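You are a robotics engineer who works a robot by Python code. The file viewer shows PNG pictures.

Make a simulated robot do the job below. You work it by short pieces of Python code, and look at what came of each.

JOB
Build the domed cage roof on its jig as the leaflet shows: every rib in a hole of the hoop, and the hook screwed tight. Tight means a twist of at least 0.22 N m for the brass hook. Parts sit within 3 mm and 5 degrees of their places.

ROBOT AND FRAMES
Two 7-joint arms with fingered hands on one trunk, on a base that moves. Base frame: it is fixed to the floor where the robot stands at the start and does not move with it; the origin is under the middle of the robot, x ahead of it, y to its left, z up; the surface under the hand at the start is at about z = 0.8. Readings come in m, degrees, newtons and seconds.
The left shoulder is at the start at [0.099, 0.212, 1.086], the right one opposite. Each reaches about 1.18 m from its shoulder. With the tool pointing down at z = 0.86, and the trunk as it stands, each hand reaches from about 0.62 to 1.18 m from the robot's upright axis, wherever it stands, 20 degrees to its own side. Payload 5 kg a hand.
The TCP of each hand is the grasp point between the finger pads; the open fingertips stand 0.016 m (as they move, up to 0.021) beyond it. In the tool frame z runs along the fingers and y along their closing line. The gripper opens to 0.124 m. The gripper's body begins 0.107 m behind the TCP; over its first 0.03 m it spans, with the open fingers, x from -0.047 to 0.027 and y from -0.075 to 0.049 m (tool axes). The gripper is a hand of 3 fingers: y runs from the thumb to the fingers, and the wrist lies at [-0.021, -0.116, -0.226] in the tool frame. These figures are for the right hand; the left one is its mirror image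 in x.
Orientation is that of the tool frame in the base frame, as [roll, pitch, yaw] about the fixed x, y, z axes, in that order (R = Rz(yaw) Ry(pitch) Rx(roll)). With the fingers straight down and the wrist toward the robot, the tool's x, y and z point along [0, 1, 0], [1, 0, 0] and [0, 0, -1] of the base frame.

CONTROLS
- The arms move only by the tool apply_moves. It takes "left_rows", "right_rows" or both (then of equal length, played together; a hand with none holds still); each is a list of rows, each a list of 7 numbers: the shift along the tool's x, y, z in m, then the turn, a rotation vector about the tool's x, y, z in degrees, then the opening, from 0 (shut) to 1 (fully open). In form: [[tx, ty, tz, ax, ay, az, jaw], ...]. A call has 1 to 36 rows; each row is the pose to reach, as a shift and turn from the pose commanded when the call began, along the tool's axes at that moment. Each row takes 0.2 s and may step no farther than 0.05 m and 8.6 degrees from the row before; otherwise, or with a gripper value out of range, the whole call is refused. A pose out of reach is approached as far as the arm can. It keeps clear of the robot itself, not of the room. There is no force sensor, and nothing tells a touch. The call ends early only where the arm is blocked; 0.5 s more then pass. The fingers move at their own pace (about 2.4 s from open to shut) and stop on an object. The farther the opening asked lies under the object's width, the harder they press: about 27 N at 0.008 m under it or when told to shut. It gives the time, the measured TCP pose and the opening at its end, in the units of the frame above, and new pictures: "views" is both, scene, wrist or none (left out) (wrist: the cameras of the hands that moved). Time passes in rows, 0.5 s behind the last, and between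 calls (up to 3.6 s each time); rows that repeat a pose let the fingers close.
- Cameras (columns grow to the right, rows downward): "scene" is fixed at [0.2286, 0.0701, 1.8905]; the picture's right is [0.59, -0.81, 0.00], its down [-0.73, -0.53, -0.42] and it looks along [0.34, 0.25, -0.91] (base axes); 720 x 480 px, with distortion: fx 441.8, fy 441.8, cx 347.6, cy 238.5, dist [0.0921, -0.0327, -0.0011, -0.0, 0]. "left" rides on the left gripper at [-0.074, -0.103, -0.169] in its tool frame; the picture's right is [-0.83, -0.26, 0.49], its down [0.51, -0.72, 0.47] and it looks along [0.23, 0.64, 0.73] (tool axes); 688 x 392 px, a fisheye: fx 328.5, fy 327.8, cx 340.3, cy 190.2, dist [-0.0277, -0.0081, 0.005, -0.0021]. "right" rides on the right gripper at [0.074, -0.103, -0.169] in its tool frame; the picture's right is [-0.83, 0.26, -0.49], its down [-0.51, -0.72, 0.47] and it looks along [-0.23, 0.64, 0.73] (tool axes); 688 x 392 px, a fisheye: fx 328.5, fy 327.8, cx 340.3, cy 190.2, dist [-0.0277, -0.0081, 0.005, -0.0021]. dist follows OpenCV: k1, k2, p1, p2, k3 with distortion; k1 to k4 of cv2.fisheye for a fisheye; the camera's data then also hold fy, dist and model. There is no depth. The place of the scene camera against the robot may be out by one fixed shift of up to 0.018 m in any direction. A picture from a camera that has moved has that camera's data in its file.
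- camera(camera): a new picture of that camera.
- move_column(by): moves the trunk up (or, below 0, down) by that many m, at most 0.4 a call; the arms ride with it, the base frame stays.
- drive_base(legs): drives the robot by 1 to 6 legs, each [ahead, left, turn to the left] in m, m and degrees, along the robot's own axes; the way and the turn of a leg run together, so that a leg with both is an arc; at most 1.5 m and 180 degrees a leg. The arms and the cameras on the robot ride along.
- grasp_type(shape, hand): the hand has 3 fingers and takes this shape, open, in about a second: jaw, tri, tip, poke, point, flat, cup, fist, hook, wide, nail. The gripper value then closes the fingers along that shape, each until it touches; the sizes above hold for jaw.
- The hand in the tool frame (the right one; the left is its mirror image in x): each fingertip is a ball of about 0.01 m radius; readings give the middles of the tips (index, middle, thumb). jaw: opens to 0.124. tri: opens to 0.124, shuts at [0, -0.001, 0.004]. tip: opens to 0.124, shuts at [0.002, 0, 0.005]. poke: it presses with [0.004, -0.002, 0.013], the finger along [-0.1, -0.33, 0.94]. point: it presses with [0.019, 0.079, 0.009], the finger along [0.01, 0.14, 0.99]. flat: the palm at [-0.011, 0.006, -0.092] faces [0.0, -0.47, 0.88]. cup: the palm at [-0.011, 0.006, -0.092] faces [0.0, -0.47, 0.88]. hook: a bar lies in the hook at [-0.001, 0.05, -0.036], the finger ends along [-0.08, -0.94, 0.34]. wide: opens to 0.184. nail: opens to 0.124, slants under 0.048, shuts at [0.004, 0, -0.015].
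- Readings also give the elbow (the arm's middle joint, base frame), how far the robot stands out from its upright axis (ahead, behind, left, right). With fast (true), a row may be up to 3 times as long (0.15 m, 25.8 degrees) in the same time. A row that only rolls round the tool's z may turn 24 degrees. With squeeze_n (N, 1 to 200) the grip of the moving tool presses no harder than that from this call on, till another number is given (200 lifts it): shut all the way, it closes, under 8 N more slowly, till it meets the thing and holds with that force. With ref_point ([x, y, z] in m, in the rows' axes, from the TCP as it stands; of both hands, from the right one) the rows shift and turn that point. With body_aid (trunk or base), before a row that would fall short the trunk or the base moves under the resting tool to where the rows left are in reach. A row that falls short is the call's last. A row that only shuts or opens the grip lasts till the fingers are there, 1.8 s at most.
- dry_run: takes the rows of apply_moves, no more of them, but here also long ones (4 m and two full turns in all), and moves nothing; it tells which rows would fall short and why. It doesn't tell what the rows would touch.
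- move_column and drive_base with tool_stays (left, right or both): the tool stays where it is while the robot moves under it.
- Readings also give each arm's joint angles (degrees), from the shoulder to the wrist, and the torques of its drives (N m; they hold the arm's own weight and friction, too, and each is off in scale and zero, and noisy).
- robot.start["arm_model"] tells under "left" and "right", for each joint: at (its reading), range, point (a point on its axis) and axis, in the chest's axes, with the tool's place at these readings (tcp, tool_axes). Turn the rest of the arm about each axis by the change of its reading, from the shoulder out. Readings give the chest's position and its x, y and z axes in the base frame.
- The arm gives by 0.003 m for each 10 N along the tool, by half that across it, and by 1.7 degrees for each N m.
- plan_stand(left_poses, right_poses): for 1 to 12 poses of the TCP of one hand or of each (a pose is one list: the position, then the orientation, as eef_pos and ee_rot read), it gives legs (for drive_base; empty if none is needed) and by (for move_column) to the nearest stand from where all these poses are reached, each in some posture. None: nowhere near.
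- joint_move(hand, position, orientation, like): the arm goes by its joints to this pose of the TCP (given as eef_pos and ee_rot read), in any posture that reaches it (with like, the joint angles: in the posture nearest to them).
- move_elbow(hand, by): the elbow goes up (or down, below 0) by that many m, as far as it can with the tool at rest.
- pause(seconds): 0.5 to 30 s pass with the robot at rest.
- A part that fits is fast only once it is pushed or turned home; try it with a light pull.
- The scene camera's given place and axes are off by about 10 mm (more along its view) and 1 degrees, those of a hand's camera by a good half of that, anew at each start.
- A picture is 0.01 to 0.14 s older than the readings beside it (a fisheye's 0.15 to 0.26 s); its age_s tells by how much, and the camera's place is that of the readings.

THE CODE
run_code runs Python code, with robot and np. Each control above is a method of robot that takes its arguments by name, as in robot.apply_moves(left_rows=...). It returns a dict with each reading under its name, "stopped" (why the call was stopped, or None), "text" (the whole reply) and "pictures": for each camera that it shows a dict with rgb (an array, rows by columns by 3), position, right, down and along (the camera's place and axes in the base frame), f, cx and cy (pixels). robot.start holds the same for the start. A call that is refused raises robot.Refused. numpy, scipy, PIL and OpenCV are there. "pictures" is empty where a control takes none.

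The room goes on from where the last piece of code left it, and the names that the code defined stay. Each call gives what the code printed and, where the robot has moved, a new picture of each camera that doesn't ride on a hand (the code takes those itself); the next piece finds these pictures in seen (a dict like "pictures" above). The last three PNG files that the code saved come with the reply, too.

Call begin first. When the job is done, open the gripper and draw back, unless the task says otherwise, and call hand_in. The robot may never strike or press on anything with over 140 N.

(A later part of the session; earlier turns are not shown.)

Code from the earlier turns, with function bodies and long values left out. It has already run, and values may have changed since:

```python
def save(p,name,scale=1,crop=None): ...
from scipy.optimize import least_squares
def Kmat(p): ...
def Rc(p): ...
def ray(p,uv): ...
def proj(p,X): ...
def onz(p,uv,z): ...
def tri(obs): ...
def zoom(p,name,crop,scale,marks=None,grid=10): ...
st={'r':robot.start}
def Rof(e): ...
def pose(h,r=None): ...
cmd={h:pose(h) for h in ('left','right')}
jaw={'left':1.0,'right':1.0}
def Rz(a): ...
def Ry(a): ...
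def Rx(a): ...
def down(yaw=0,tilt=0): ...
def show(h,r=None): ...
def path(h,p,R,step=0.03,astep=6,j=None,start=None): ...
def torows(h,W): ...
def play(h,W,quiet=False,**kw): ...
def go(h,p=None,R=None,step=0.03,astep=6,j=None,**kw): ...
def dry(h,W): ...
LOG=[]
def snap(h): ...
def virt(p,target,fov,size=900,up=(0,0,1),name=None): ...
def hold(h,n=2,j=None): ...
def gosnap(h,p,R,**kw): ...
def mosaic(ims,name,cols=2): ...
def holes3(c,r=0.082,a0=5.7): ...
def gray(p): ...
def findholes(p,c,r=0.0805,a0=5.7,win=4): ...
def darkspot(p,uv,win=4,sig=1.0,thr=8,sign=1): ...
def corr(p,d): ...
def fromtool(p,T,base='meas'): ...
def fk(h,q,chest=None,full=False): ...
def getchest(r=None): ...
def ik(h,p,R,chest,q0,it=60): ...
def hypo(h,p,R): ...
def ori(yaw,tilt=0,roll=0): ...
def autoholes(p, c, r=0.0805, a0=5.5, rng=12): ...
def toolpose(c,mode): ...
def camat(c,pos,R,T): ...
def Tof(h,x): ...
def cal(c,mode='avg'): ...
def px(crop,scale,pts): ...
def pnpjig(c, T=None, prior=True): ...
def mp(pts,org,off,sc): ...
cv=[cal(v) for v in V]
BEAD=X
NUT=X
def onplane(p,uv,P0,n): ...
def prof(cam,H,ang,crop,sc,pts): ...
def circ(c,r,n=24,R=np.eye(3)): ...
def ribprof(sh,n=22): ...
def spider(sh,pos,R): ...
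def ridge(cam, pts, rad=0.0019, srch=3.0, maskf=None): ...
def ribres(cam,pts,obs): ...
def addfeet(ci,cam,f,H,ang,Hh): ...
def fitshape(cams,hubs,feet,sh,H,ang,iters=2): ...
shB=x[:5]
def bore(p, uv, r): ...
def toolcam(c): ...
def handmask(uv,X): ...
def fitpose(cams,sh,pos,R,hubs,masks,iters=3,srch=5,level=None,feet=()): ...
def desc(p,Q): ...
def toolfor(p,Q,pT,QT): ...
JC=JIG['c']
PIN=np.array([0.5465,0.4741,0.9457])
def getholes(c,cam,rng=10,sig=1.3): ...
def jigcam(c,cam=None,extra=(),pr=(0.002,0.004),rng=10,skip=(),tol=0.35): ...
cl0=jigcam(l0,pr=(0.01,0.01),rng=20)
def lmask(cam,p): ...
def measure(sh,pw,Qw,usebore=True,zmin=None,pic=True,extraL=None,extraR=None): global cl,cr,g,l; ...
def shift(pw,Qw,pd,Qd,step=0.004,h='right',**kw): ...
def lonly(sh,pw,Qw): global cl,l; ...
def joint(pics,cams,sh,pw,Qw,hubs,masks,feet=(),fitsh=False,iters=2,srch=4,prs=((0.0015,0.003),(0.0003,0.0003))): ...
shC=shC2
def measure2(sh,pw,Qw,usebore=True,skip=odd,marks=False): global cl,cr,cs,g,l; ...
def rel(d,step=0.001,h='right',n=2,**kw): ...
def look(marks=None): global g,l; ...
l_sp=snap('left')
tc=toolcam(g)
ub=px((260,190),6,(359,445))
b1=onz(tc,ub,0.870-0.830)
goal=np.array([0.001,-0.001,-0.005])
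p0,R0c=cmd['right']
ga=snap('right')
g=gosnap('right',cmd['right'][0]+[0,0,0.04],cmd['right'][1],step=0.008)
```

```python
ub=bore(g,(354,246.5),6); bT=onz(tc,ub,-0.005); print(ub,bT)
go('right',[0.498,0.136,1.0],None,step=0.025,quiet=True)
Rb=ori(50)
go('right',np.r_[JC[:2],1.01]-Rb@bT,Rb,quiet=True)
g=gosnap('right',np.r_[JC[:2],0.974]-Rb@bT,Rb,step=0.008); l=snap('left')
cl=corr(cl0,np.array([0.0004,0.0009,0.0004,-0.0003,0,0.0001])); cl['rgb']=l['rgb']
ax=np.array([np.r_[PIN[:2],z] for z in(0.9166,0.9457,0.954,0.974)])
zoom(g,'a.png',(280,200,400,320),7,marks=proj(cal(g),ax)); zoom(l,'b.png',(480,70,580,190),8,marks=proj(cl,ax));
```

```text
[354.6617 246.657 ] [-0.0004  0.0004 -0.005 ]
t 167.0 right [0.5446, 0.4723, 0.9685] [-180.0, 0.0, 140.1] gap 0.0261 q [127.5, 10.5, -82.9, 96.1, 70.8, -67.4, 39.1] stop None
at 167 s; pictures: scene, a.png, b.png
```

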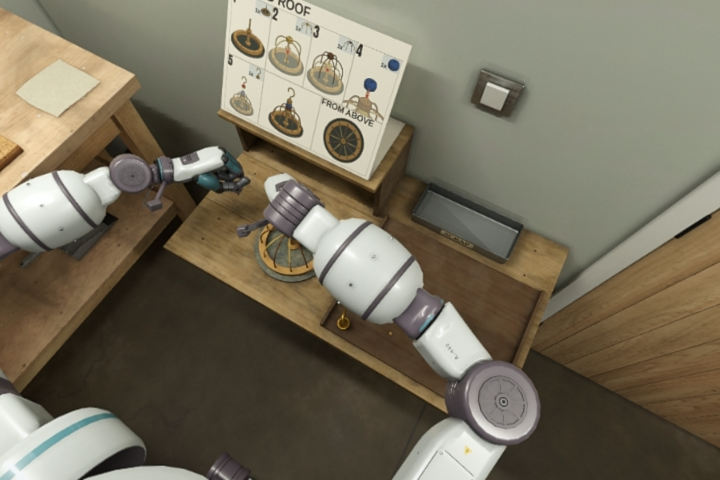

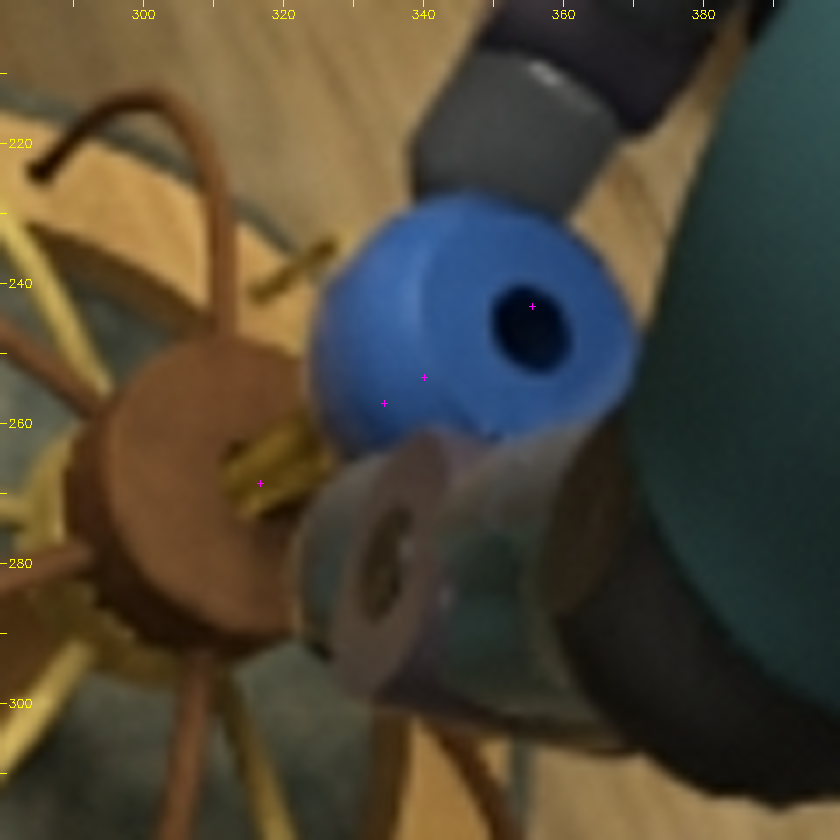

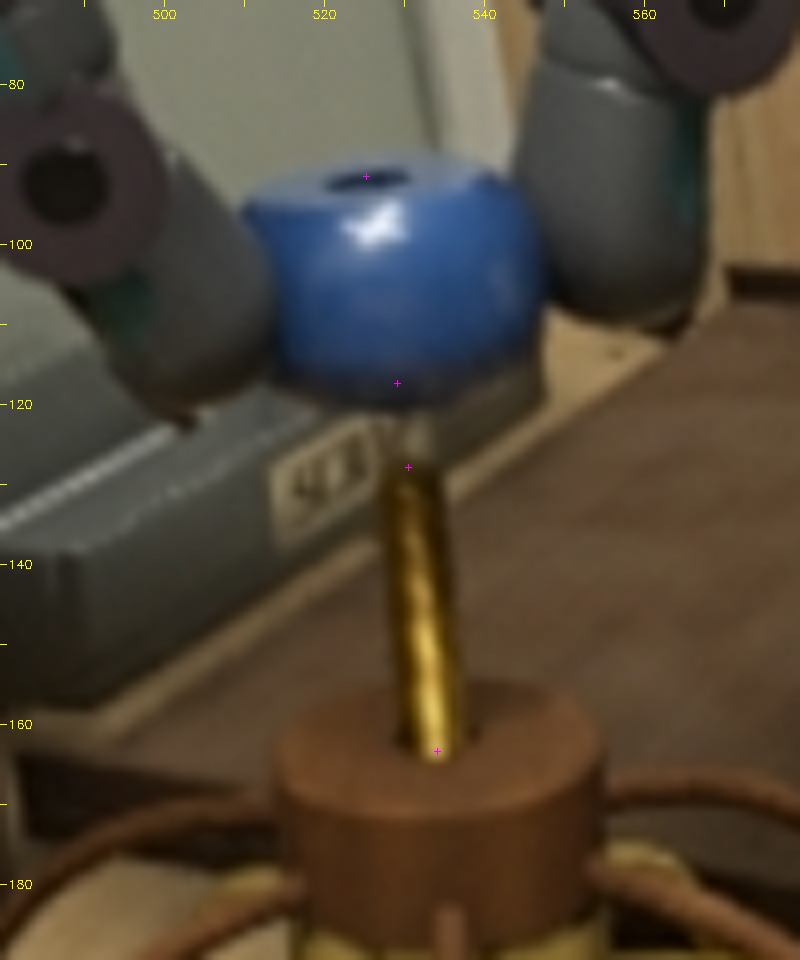

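```python
pB=np.r_[JC[:2],0.9016]; pC=np.r_[JC[:2],0.9172]
def ribcam(c,cam,mask,pr=(0.0015,0.003)):
    PB,PC=spider(shB,pB,Rz(35.6)),spider(shC,pC,Rz(5.6)); x=np.zeros(6)
    for it in range(3):
        q=corr(cam,x); obs=[]
        for A,B in((PB,PC),(PC,PB)):
            ub=proj(q,B.reshape(-1,3))
            m=lambda uv,X: mask(uv,X) or X[2]<0.83 or np.linalg.norm(ub-uv,axis=1).min()<7
            obs.append(ridge(q,A,srch=4 if it==0 else 2,maskf=m))
        o=least_squares(lambda x:np.r_[ribres(corr(cam,x),PB,obs[0])/0.5,ribres(corr(cam,x),PC,obs[1])/0.5,x[:3]/pr[0],x[3:]/pr[1]],x,loss='soft_l1',x_scale='jac'); x=o.x
    print('ribcam',[len(o_) for o_ in obs],np.median(np.abs(o.fun)).round(2),x); return corr(cam,x)
rmask=lambda uv,X: handmask(uv,X) or np.hypot(uv[0]-345,uv[1]-250)<30
cr=ribcam(g,cal(g),rmask)
uR=bore(g,(355.3,246.5),6); uL=px((480,70),8,(367,181))
X,e=tri([(cr,uR),(cl,uL)]); print(X-np.r_[PIN[:2],0],e)
zoom(g,'a.png',(280,200,400,320),7,marks=proj(cr,np.vstack([ax,circ(pC,.017,12)])));
```

```text
ribcam [44, 54] 0.31 [ 0.001  -0.0001 -0.0023  0.0003 -0.0001  0.    ]
[ 0.0013 -0.0022  0.973 ] [array([ 0.2858, -0.2514]), array([0.2739, 0.1826])]
at 167 s; pictures: a.png
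```

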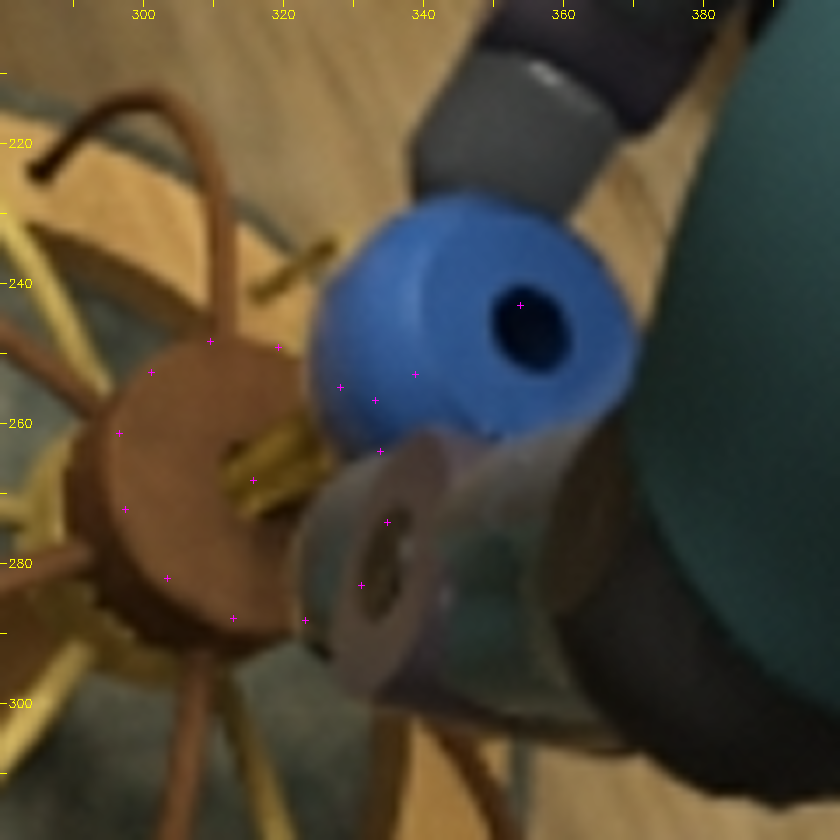

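```python
def bluebore(l,uv):
    g_=l['rgb'][...,2].astype(float); yy,xx=np.mgrid[:g_.shape[0],:g_.shape[1]]; c=np.array(uv,float)
    for it in range(4):
        m=(np.abs(xx-c[0])<8)&(np.abs(yy-c[1]+0.1*(xx-c[0]))<2.6)
        hi=np.percentile(g_[m],80); lo=np.percentile(g_[m],4); w=np.clip(((hi-g_)/(hi-lo)-0.3)/0.5,0,1)*m
        c=np.array([(w*xx).sum(),(w*yy).sum()])/w.sum()
    return c
def beadmeas(z):
    global g,l,cr
    g=snap('right'); l=snap('left'); cr=ribcam(g,cal(g),rmask)
    uR=bore(g,(355.3,246.5),6); uL=bluebore(l,proj(cl,np.r_[PIN[:2],z]))
    X,e=tri([(cr,uR),(cl,uL)]); print('bead',X-np.r_[PIN[:2],0],e)
    ax=np.array([np.r_[PIN[:2],z_] for z_ in(0.9172,0.9457,X[2]-0.02,X[2])])
    mosaic([zoom(g,None,(290,210,390,310),7,marks=proj(cr,ax)),zoom(l,None,(480,80,580,180),7,marks=np.vstack([proj(cl,ax),uL]))],'a.png')
    return X
rel([-0.0013,0.0022,-0.004],step=0.002); X=beadmeas(0.969)
```

```text
t 168.1 right [0.5446, 0.4742, 0.965] [-180.0, 0.0, 140.1] gap 0.0261 q [127.2, 10.2, -83.1, 96.0, 70.4, -67.3, 39.3] stop None
ribcam [46, 49] 0.25 [-0.0002 -0.0005 -0.0018  0.0001  0.0013 -0.0025]
bead [-0.      0.001   0.9691] [array([ 0.23  , -0.1976]), array([0.2186, 0.148 ])]
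at 168 s; pictures: scene, a.png
```

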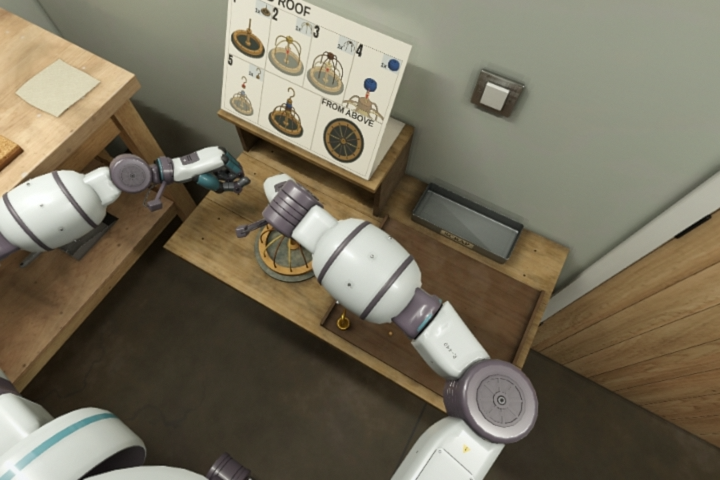

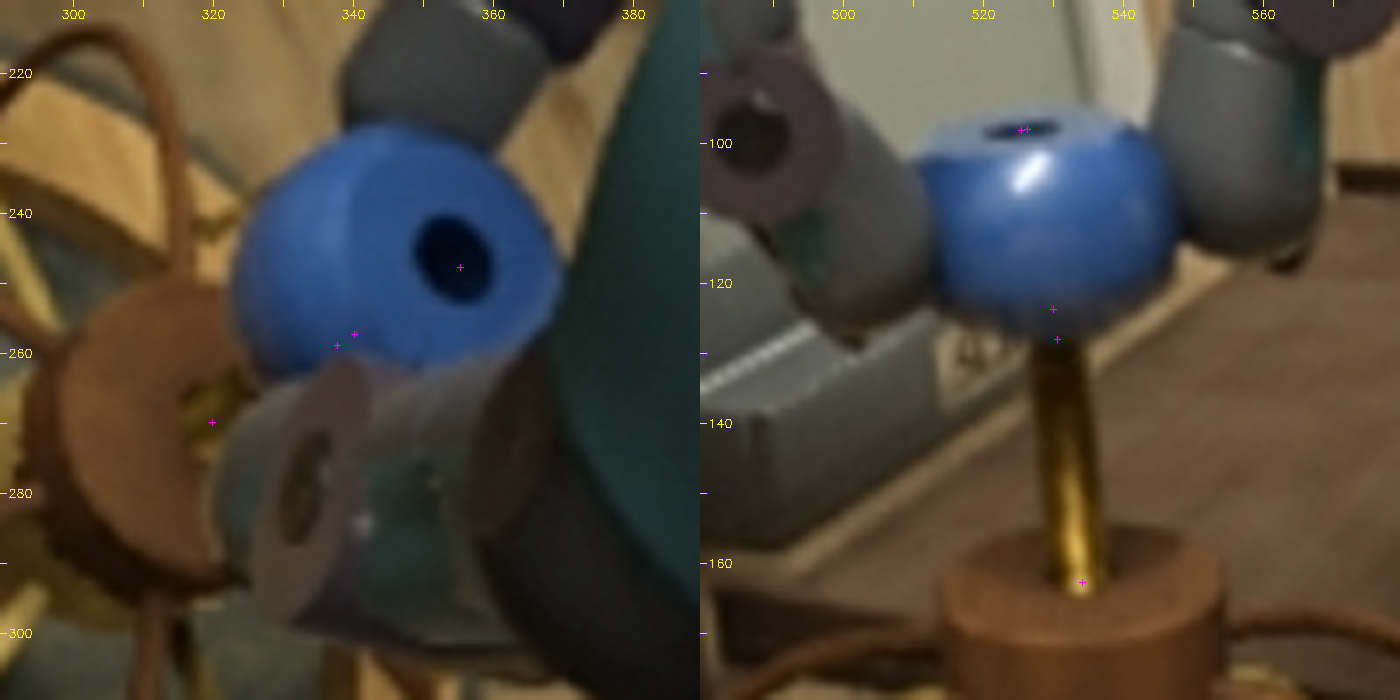

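```python
rel([0.0,-0.0008,-0.0008],step=0.002,quiet=True); rel([0,0,-0.007],step=0.001); print(st['r']['right_joint torques']); X=beadmeas(0.9613)
```

```text
t 170.7 right [0.5447, 0.4751, 0.9578] [180.0, 0.0, 140.0] gap 0.0261 q [127.3, 10.2, -83.9, 96.0, 70.2, -66.6, 39.6] stop None
[38.62, -0.34, 19.0, -0.81, -0.66, 1.18, 0.46]
ribcam [47, 48] 0.23 [-0.0004 -0.0002 -0.0013  0.0004 -0.0001 -0.0034]
bead [0.0004 0.0011 0.9612] [array([ 0.4623, -0.3823]), array([0.4224, 0.2955])]
at 171 s; pictures: scene, a.png
```

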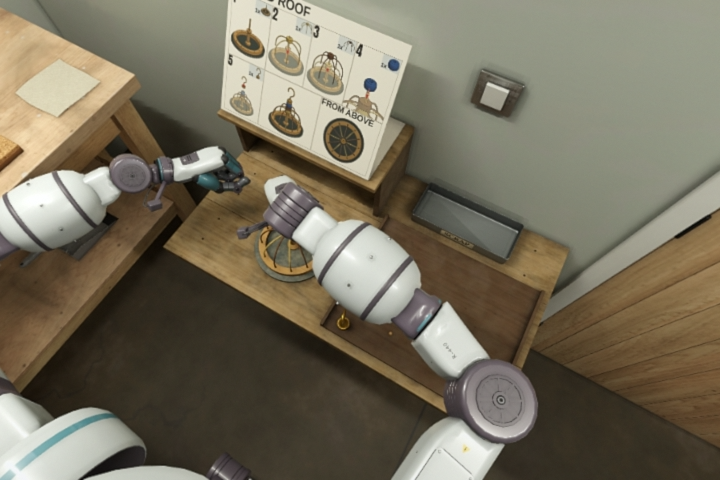

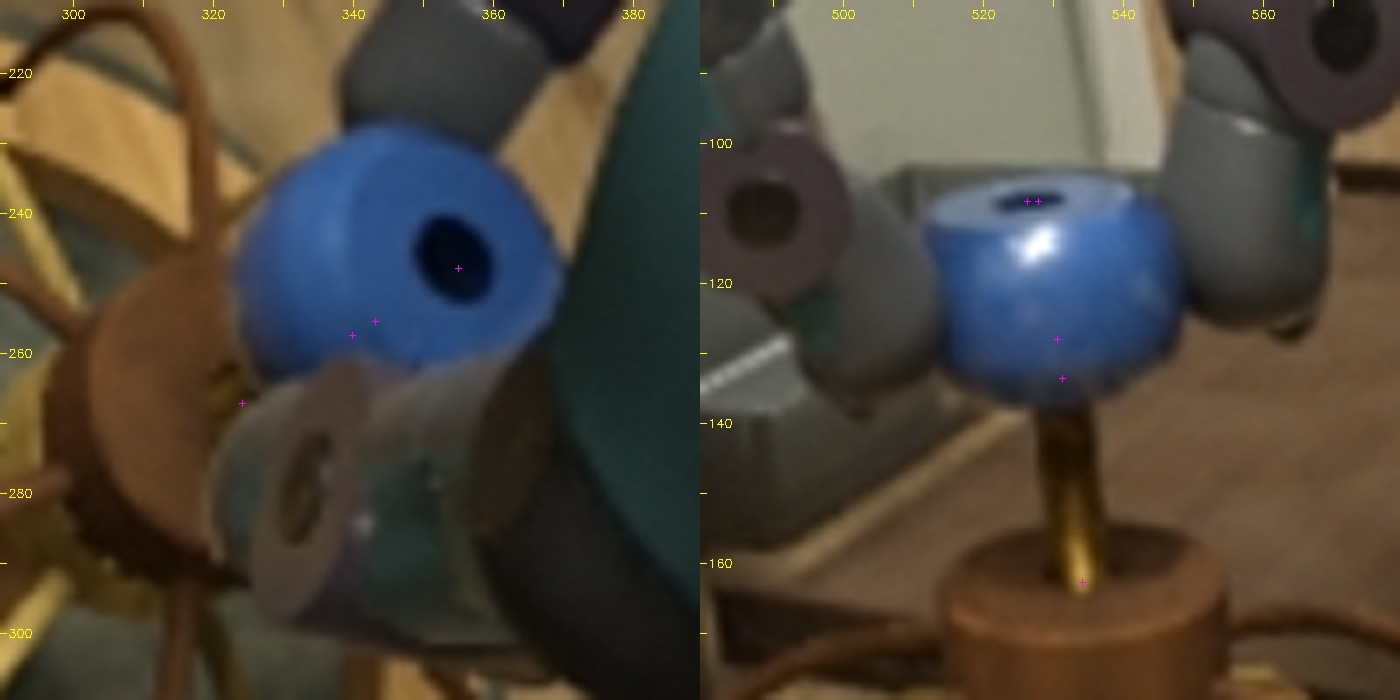

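```python
rel([-0.0002,-0.0006,-0.012],step=0.002,quiet=True); print(st['r']['right_joint torques'])
rel([0,0,-0.0125],step=0.0015); print(st['r']['right_joint torques']); l_a=snap('left')
rel([0,0,-0.002],step=0.001); print(st['r']['right_joint torques']); l=snap('left')
mosaic([zoom(c,None,(495,110,575,210),6) for c in(l_a,l)],'c.png')
```

```text
[38.67, -0.23, 19.73, -1.14, -0.79, 1.19, 0.4]
t 175.0 right [0.5441, 0.4748, 0.9333] [179.9, 0.0, 140.1] gap 0.0261 q [125.4, 10.5, -84.8, 96.7, 68.1, -65.7, 40.2] stop None
[37.31, -0.79, 18.23, -0.44, -0.51, 0.75, 0.19]
t 175.9 right [0.544, 0.4748, 0.933] [179.9, 0.0, 140.1] gap 0.0262 q [125.4, 10.5, -84.8, 96.7, 68.0, -65.6, 40.2] stop None
[36.61, -1.93, 16.86, -0.17, -0.22, 0.5, 0.2]
at 176 s; pictures: scene, c.png
```

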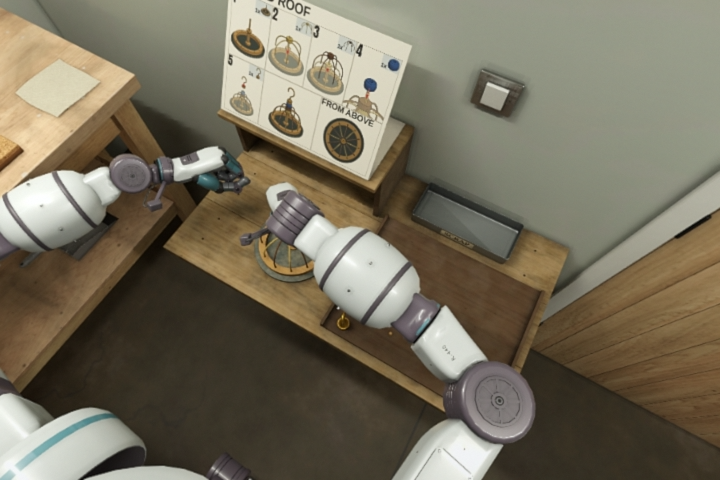

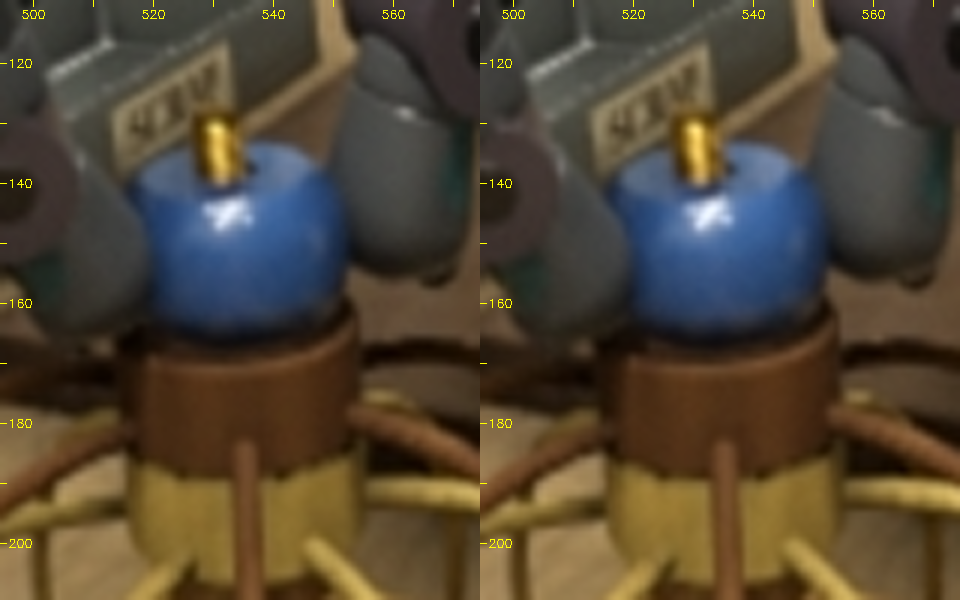

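```python
rel([0,0,0.0025],step=0.002,n=1,quiet=True)
play('right',hold('right',4,0.48),quiet=True)
rel([0,0,0.08],step=0.012)
l_bd=snap('left'); g_bd=snap('right')
r=robot.grasp_type(shape='tri',hand='right'); st['r']=r; jaw['right']=1
play('right',hold('right',3,0.25),quiet=True)
go('right',np.r_[JC[:2],0.975],ori(35),step=0.01)
l=snap('left'); print(st['r']['right_fingertips'])
tp,tR=toolpose(snap('right'),'avg')
ring=np.array([[0,0.023*np.cos(a),-0.047+0.023*np.sin(a)] for a in np.radians(np.arange(0,360,20))])
zoom(l,'a.png',(420,0,620,200),5,marks=proj(cl,tp+ring@tR.T))
for y in(0,10,20,30,120,150,170,190,210,230):
    q,e,m=ik('right',np.r_[JC[:2],0.95],ori(y),getchest(),st['r']['right_joint angles'],80); print(y,q.round(),round(e,4),round(m))
```

```text
t 180.7 right [0.5453, 0.474, 1.0145] [179.9, 0.0, 140.1] gap 0.0594 q [130.3, 9.9, -80.9, 94.8, 74.2, -69.4, 37.9] stop None
t 185.3 right [0.5476, 0.4724, 0.9756] [-180.0, 0.0, 124.8] gap 0.03 q [130.6, 8.7, -85.0, 97.2, 65.7, -73.7, 57.3] stop None
[[0.0114, 0.0246, 0.0049], [-0.013, 0.0256, 0.0052], [0.0002, -0.0263, 0.0043]]
0 [136.   2. -93.  95.  64. -88.  94.] 0.0 25
10 [133.   4. -90.  97.  61. -85.  84.] 0.0 27
20 [130.   6. -87.  98.  60. -81.  74.] 0.0 29
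30 [127.   8. -84.  98.  60. -78.  62.] 0.0 31
120 [119.   2. -73.  71. 108. -81. -52.] 0.0 25
150 [125.  -5. -80.  57. 121. -96. -84.] 0.0 18
170 [ 129.  -11.  -87.   47.  127. -106. -105.] 0.0 9
190 [ 134.  -23.  -88.    2.   89. -115. -172.] 0.2953 0
210 [ 137.  -22. -107.   37.  132. -115. -149.] 0.0284 0
230 [ 151.  -23. -138.   43.  154. -111.  172.] 0.077 0
at 185 s; pictures: scene, a.png
```

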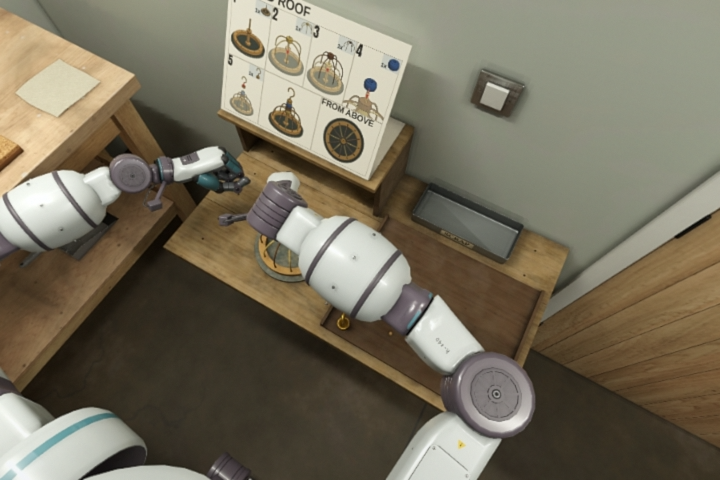

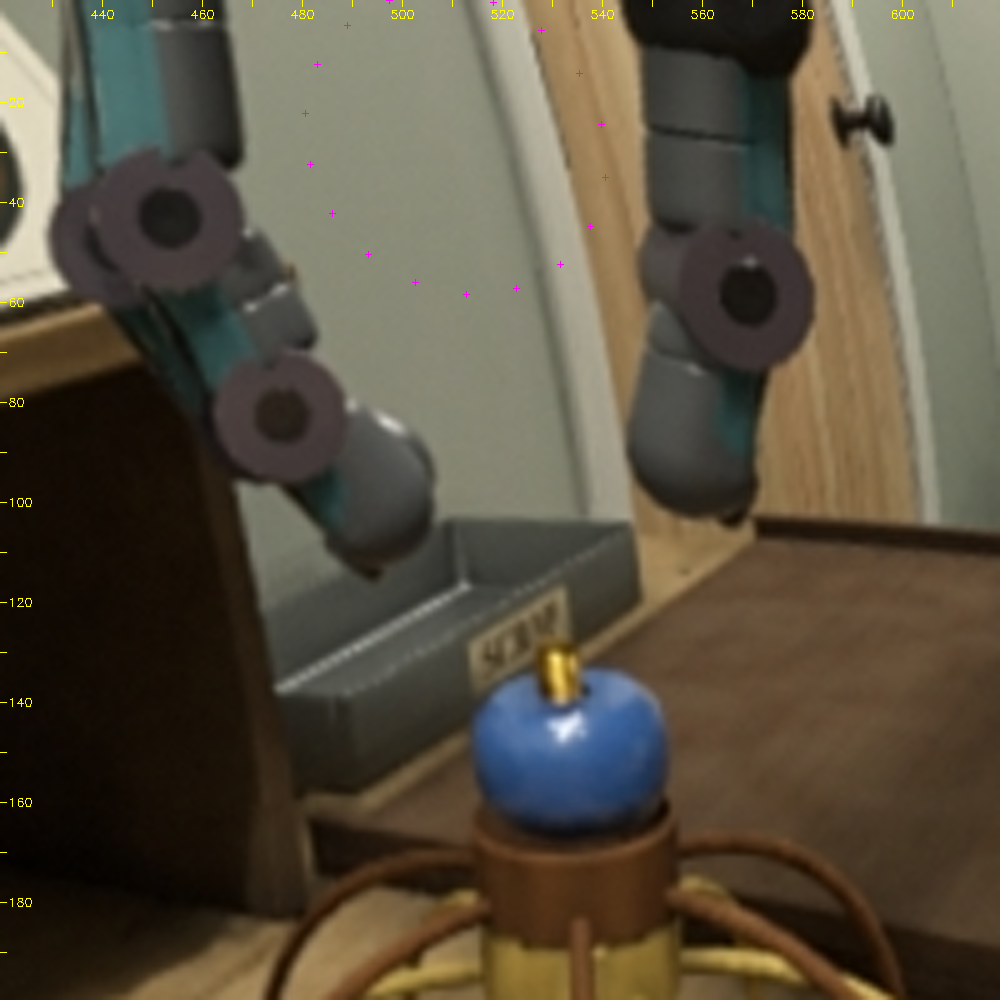

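```python
lc=[c for c in LOG if c.get('h')=='left' and c['id']<l_sp['id']][-1]; gc=LOG[lc['id']-1]
tp,tR=toolpose(gc,'avg'); print(tp)
zoom(lc,'a.png',(420,0,640,210),4,marks=proj(cl,tp+ring@tR.T))
play('right',hold('right',3,0.6),quiet=True)
go('right',np.r_[JC[:2],1.02],ori(50),quiet=True)
HV=[]
for p,R in [([0.47,0.17,0.96],ori(100,15)),([0.44,0.17,0.95],ori(55,15))]:
    print(proj(hypo('right',p,R),NUT),ik('right',np.array(p),R,getchest(),st['r']['right_joint angles'])[1:])
    go('right',np.array(p)+[0,0,0.04],R,quiet=True)
    HV.append(gosnap('right',p,R))
ims=[]
for v in HV:
    u=proj(cal(v),NUT+[0,0,0.03]).round().astype(int); print(u-60); ims.append(zoom(v,None,(u[0]-60,u[1]-60,u[0]+60,u[1]+60),6))
mosaic(ims,'b.png')
```

```text
[0.5442 0.4746 0.9129]
[278.3263 271.3418] (np.float64(3.1899128451434976e-16), np.float64(32.114328810947214))
t 191.6 right [0.4707, 0.1686, 0.96] [165.0, -0.2, -170.1] gap 0.0748 q [107.6, 47.4, -61.9, 111.5, 117.2, -67.3, -41.0] stop None
[259.8014 261.8511] (np.float64(2.7158109440642444e-16), np.float64(8.585108562689811))
t 194.6 right [0.4398, 0.17, 0.9516] [165.0, -0.3, 144.9] gap 0.0748 q [111.6, 57.0, -69.3, 135.3, 69.8, -53.8, 27.3] stop None
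[233 192]
[214 183]
at 195 s; pictures: scene, a.png, b.png
```

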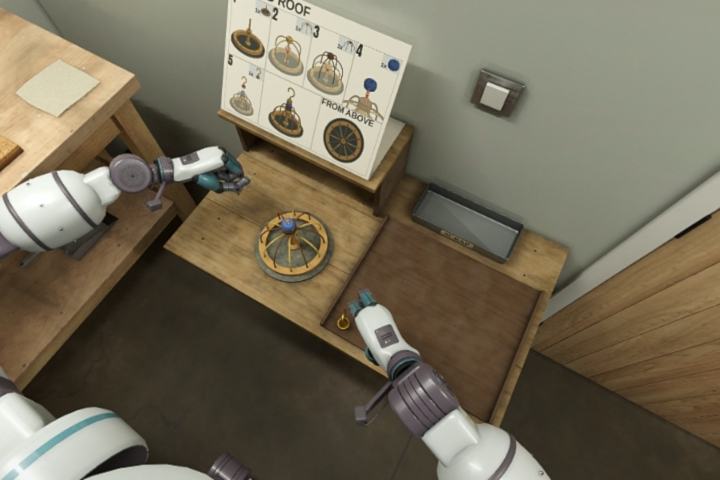

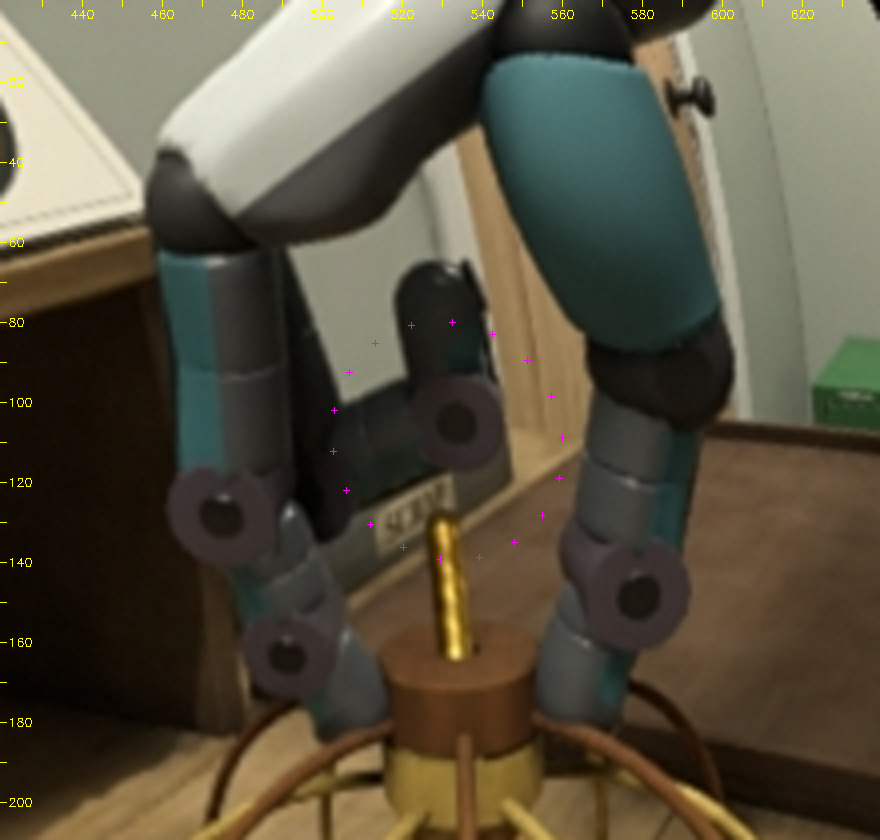

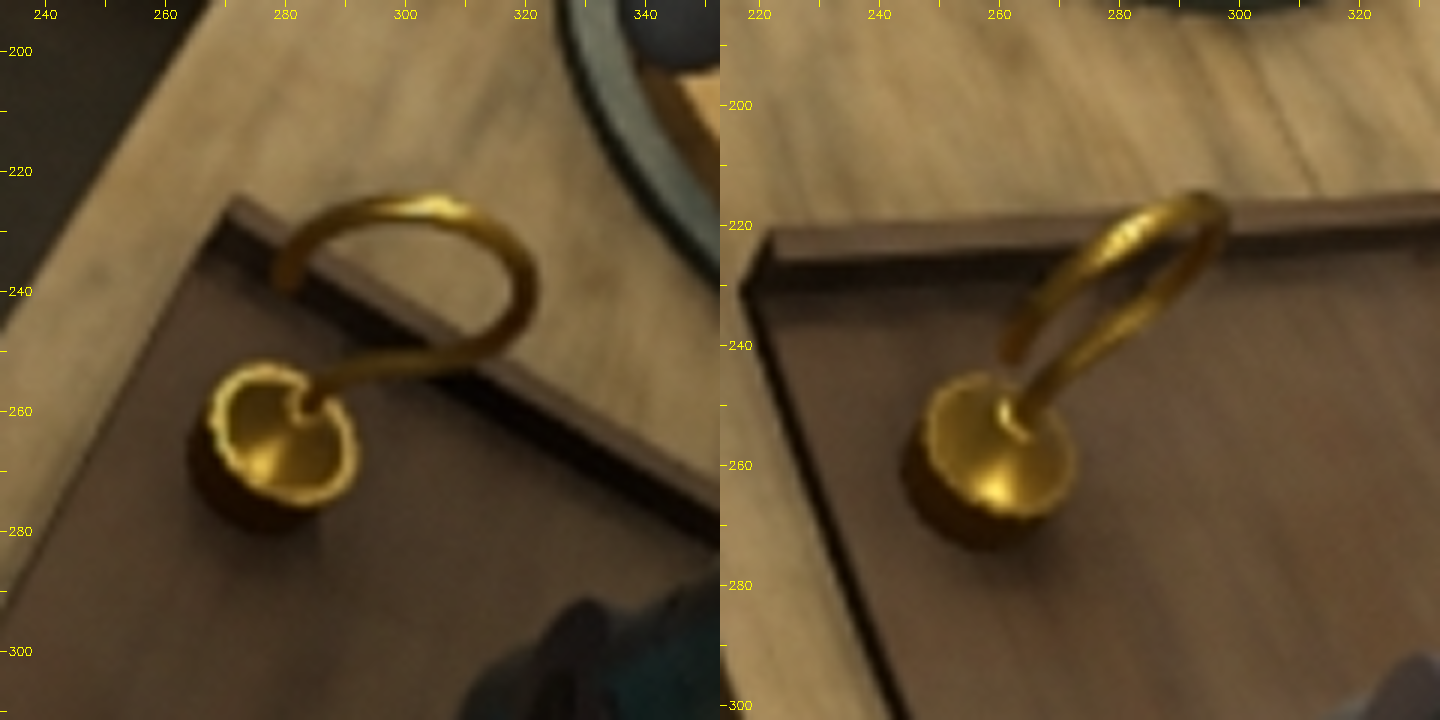

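```python
h0,h1=cal(HV[0]),cal(HV[1])
org=[(198,251),(201,176),(104,155),(48,192),(120,44),(21,70)]; off=[(0,0),(480,0),(960,0),(0,480),(480,480),(960,480)]
old=list(zip(cv[:6],mp([(187,307),(659,346),(1199,322),(260,798),(698,804),(1205,828)],org,off,6)))
X,e=tri(old+[(h0,px((233,192),6,(284,433))),(h1,px((214,183),6,(280,446)))]*2); print(X,np.round(e,1)); NUT=X
X,e=tri([(h0,px((233,192),6,(232,198))),(h1,px((214,183),6,(53,231))),(cv[2],px((104,155),6,(10,200))),(cv[5],px((21,70),6,(85,272))),(cv[4],px((120,44),6,(133,217)))]); print('corner',X,np.round(e,1))
zr=X[2]
print('back rim inner top',onz(h1,px((214,183),6,[(100,262),(300,252),(600,232)]),zr))
print('back rim foot',onz(h1,px((214,183),6,[(100,290),(300,278),(600,258)]),0.81))
print('front',onz(h1,px((214,183),6,[(25,292),(100,500),(180,715)]),0.805))
m=[proj(h,np.vstack([circ(NUT,.0142,12),circ(NUT-[0,0,.014],.0142,12)])) for h in(h0,h1)]
mosaic([zoom(HV[0],None,(250,235,310,295),11,marks=m[0]),zoom(HV[1],None,(230,230,290,290),11,marks=m[1])],'a.png')
```

```text
[0.4506 0.2401 0.8223] [[-0.  -0.4]
 [-0.1 -0.4]
 [-0.3 -1.3]
 [-1.4 -0.6]
 [ 0.1  0.1]
 [-2.   0.3]
 [ 0.5  1.5]
 [ 0.9  0.7]
 [ 0.5  1.5]
 [ 0.9  0.7]]
corner [0.418  0.2847 0.8198] [[ 1.2  1.4]
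 [ 0.5  1.7]
 [ 0.  -0.8]
 [-1.9  0.2]
 [ 0.1 -0.5]]
back rim inner top [[0.4257 0.2805 0.8198]
 [0.4676 0.2845 0.8198]
 [0.5414 0.2922 0.8198]]
back rim foot [[0.4292 0.2812 0.81  ]
 [0.4722 0.2854 0.81  ]
 [0.5475 0.2926 0.81  ]]
front [[0.4164 0.2837 0.805 ]
 [0.4216 0.2405 0.805 ]
 [0.4256 0.1995 0.805 ]]
at 195 s; pictures: a.png
```

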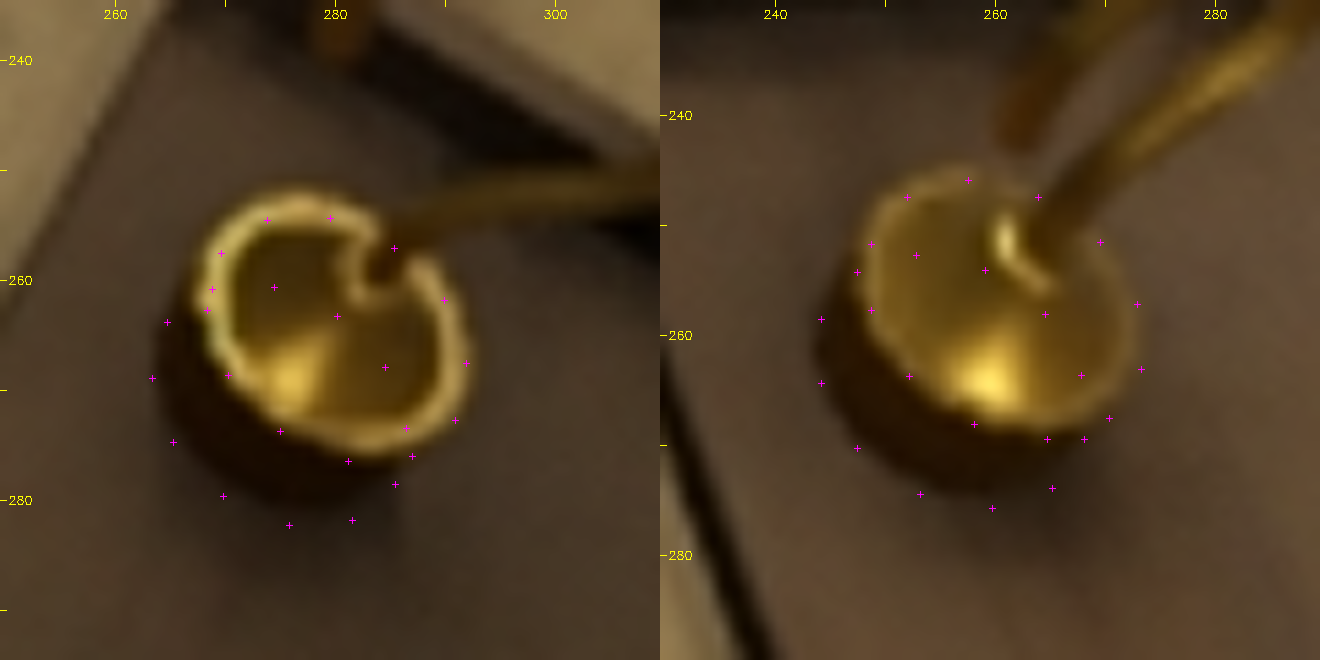

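```python
NUT=np.array([0.4506,0.2401,0.8235]); Rh=ori(112)
print(ik('right',np.r_[NUT[:2],0.825],Rh,getchest(),st['r']['right_joint angles'],80))
go('right',[0.45,0.20,0.98],ori(70),quiet=True)
go('right',np.r_[NUT[:2],0.96],Rh,quiet=True)
play('right',hold('right',3,0.36),quiet=True); print(st['r']['right_fingertips'])
g=gosnap('right',np.r_[NUT[:2],0.915],Rh,step=0.012); ga=g
g=gosnap('right',np.r_[NUT[:2],0.855],Rh,step=0.01)
mosaic([zoom(c,None,(270,190,410,330),5,marks=proj(cal(c),np.vstack([circ(NUT,.0145,12)]))) for c in(ga,g)],'a.png')
```

```text
(array([106.7537,  35.1676, -73.8923, 109.3882, 101.9319, -71.7622, -42.8932]), np.float64(1.835930223003687e-16), np.float64(34.61178388564727))
[[0.012, 0.0317, 0.0054], [-0.0123, 0.0321, 0.0051], [0.0005, -0.0332, 0.0031]]
t 200.7 right [0.4505, 0.2387, 0.9151] [180.0, 0.1, -158.3] gap 0.0439 q [113.2, 34.9, -70.7, 109.7, 107.8, -75.8, -39.1] stop None
t 202.4 right [0.4501, 0.239, 0.8567] [180.0, 0.1, -158.3] gap 0.0439 q [109.4, 35.3, -73.1, 109.9, 104.1, -72.9, -41.4] stop None
at 202 s; pictures: scene, a.png
```

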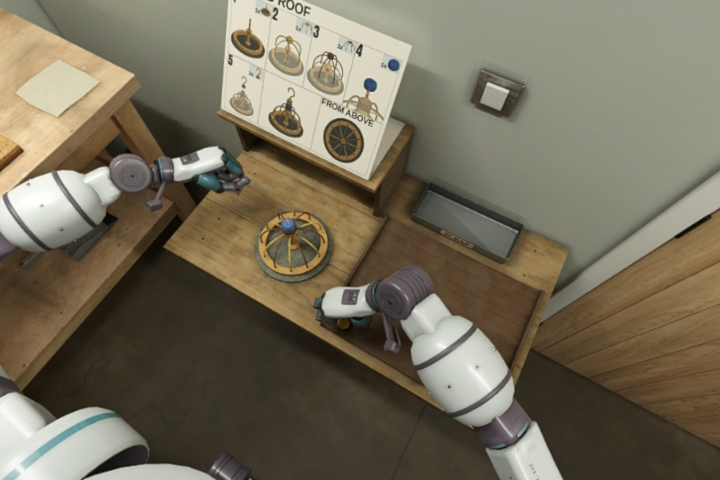

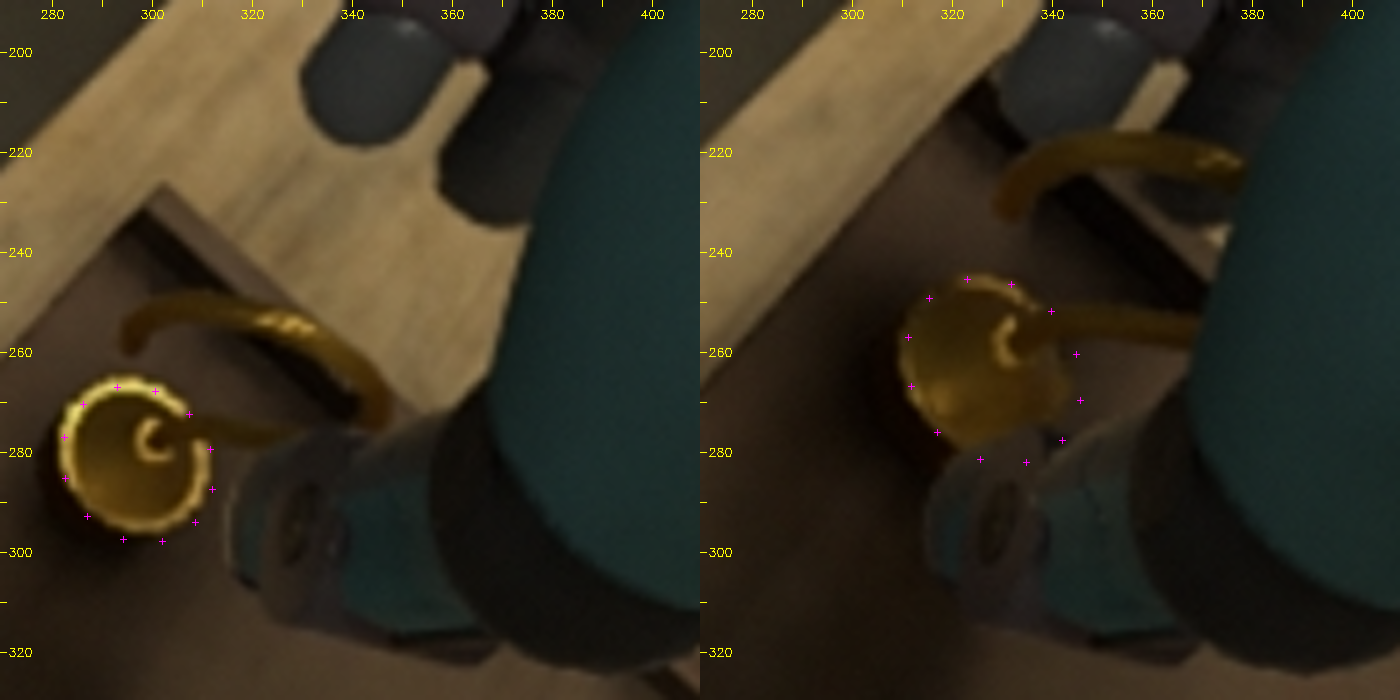

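```python
n1=onz(tc,(326.3,262),0.0322); print(n1)
play('right',hold('right',3,0.32),quiet=True); print(st['r']['right_finger_gap'],st['r']['right_joint torques'])
p0,R0c=cmd['right']; goal=np.array([0.0,0.001,0.0015])
pg=p0+R0c@(n1-goal); print(pg)
go('right',np.r_[pg[:2],0.845],R0c,step=0.005,quiet=True)
g=gosnap('right',pg,R0c,step=0.003); print(st['r']['right_joint torques'])
zoom(g,'a.png',(290,190,410,310),7,marks=proj(tc,np.vstack([goal,circ(goal,.0145,12)])));
```

```text
[0.0012 0.0012 0.0322]
0.0379 [35.36, 0.33, 17.99, 2.43, 0.79, 0.82, 0.32]
[0.4494 0.2398 0.8243]
t 206.8 right [0.4497, 0.2399, 0.8263] [179.7, 0.1, -158.3] gap 0.0385 q [107.1, 35.7, -74.3, 109.8, 102.3, -71.0, -42.8] stop None
[32.64, -0.47, 15.11, 2.93, 0.76, 0.61, 0.29]
at 207 s; pictures: scene, a.png
```

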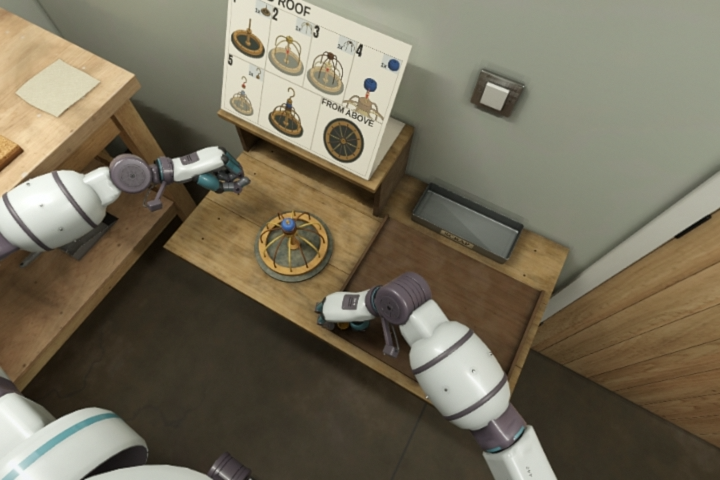

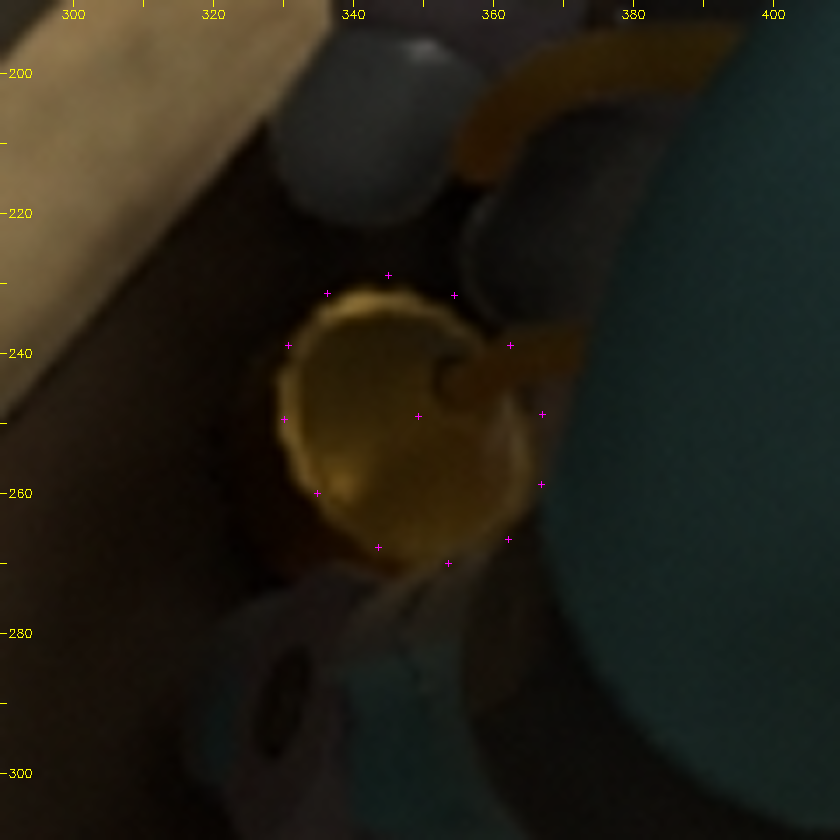

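```python
rel([0,0,0.0012],n=1); print(st['r']['right_joint torques'])
play('right',hold('right',7,0.0),squeeze_n=15); print(st['r']['right_fingertips'])
ga=snap('right')
rel([0,0,0.02],step=0.003,n=0,quiet=True)
g=gosnap('right',cmd['right'][0]+[0,0,0.025],cmd['right'][1],step=0.008); print(st['r']['right_fingertips'])
mosaic([zoom(c,None,(290,180,410,310),6,marks=proj(tc,np.vstack([goal,circ(goal,0.0145,12)]))) for c in(ga,g)],'a.png')
```

```text
t 207.8 right [0.4505, 0.2377, 0.8275] [179.8, 0.1, -158.2] gap 0.0382 q [107.2, 35.7, -74.3, 109.7, 102.4, -71.2, -42.9] stop None
[33.49, -1.57, 15.82, 2.24, 0.74, 1.3, 0.38]
t 210.4 right [0.4502, 0.2387, 0.8267] [-179.9, 0.0, -158.3] gap 0.0187 q [107.2, 35.5, -74.5, 109.7, 102.2, -71.2, -42.7] stop None
[[0.012, 0.0184, 0.005], [-0.0131, 0.0191, 0.0047], [-0.0004, -0.0209, 0.0044]]
t 213.8 right [0.4497, 0.2392, 0.8702] [-179.9, 0.0, -158.3] gap 0.0194 q [110.6, 35.4, -72.8, 110.4, 105.2, -73.4, -40.6] stop None
[[0.0124, 0.0173, 0.004], [-0.012, 0.0188, 0.0036], [0.0001, -0.0209, 0.0032]]
at 214 s; pictures: scene, a.png
```

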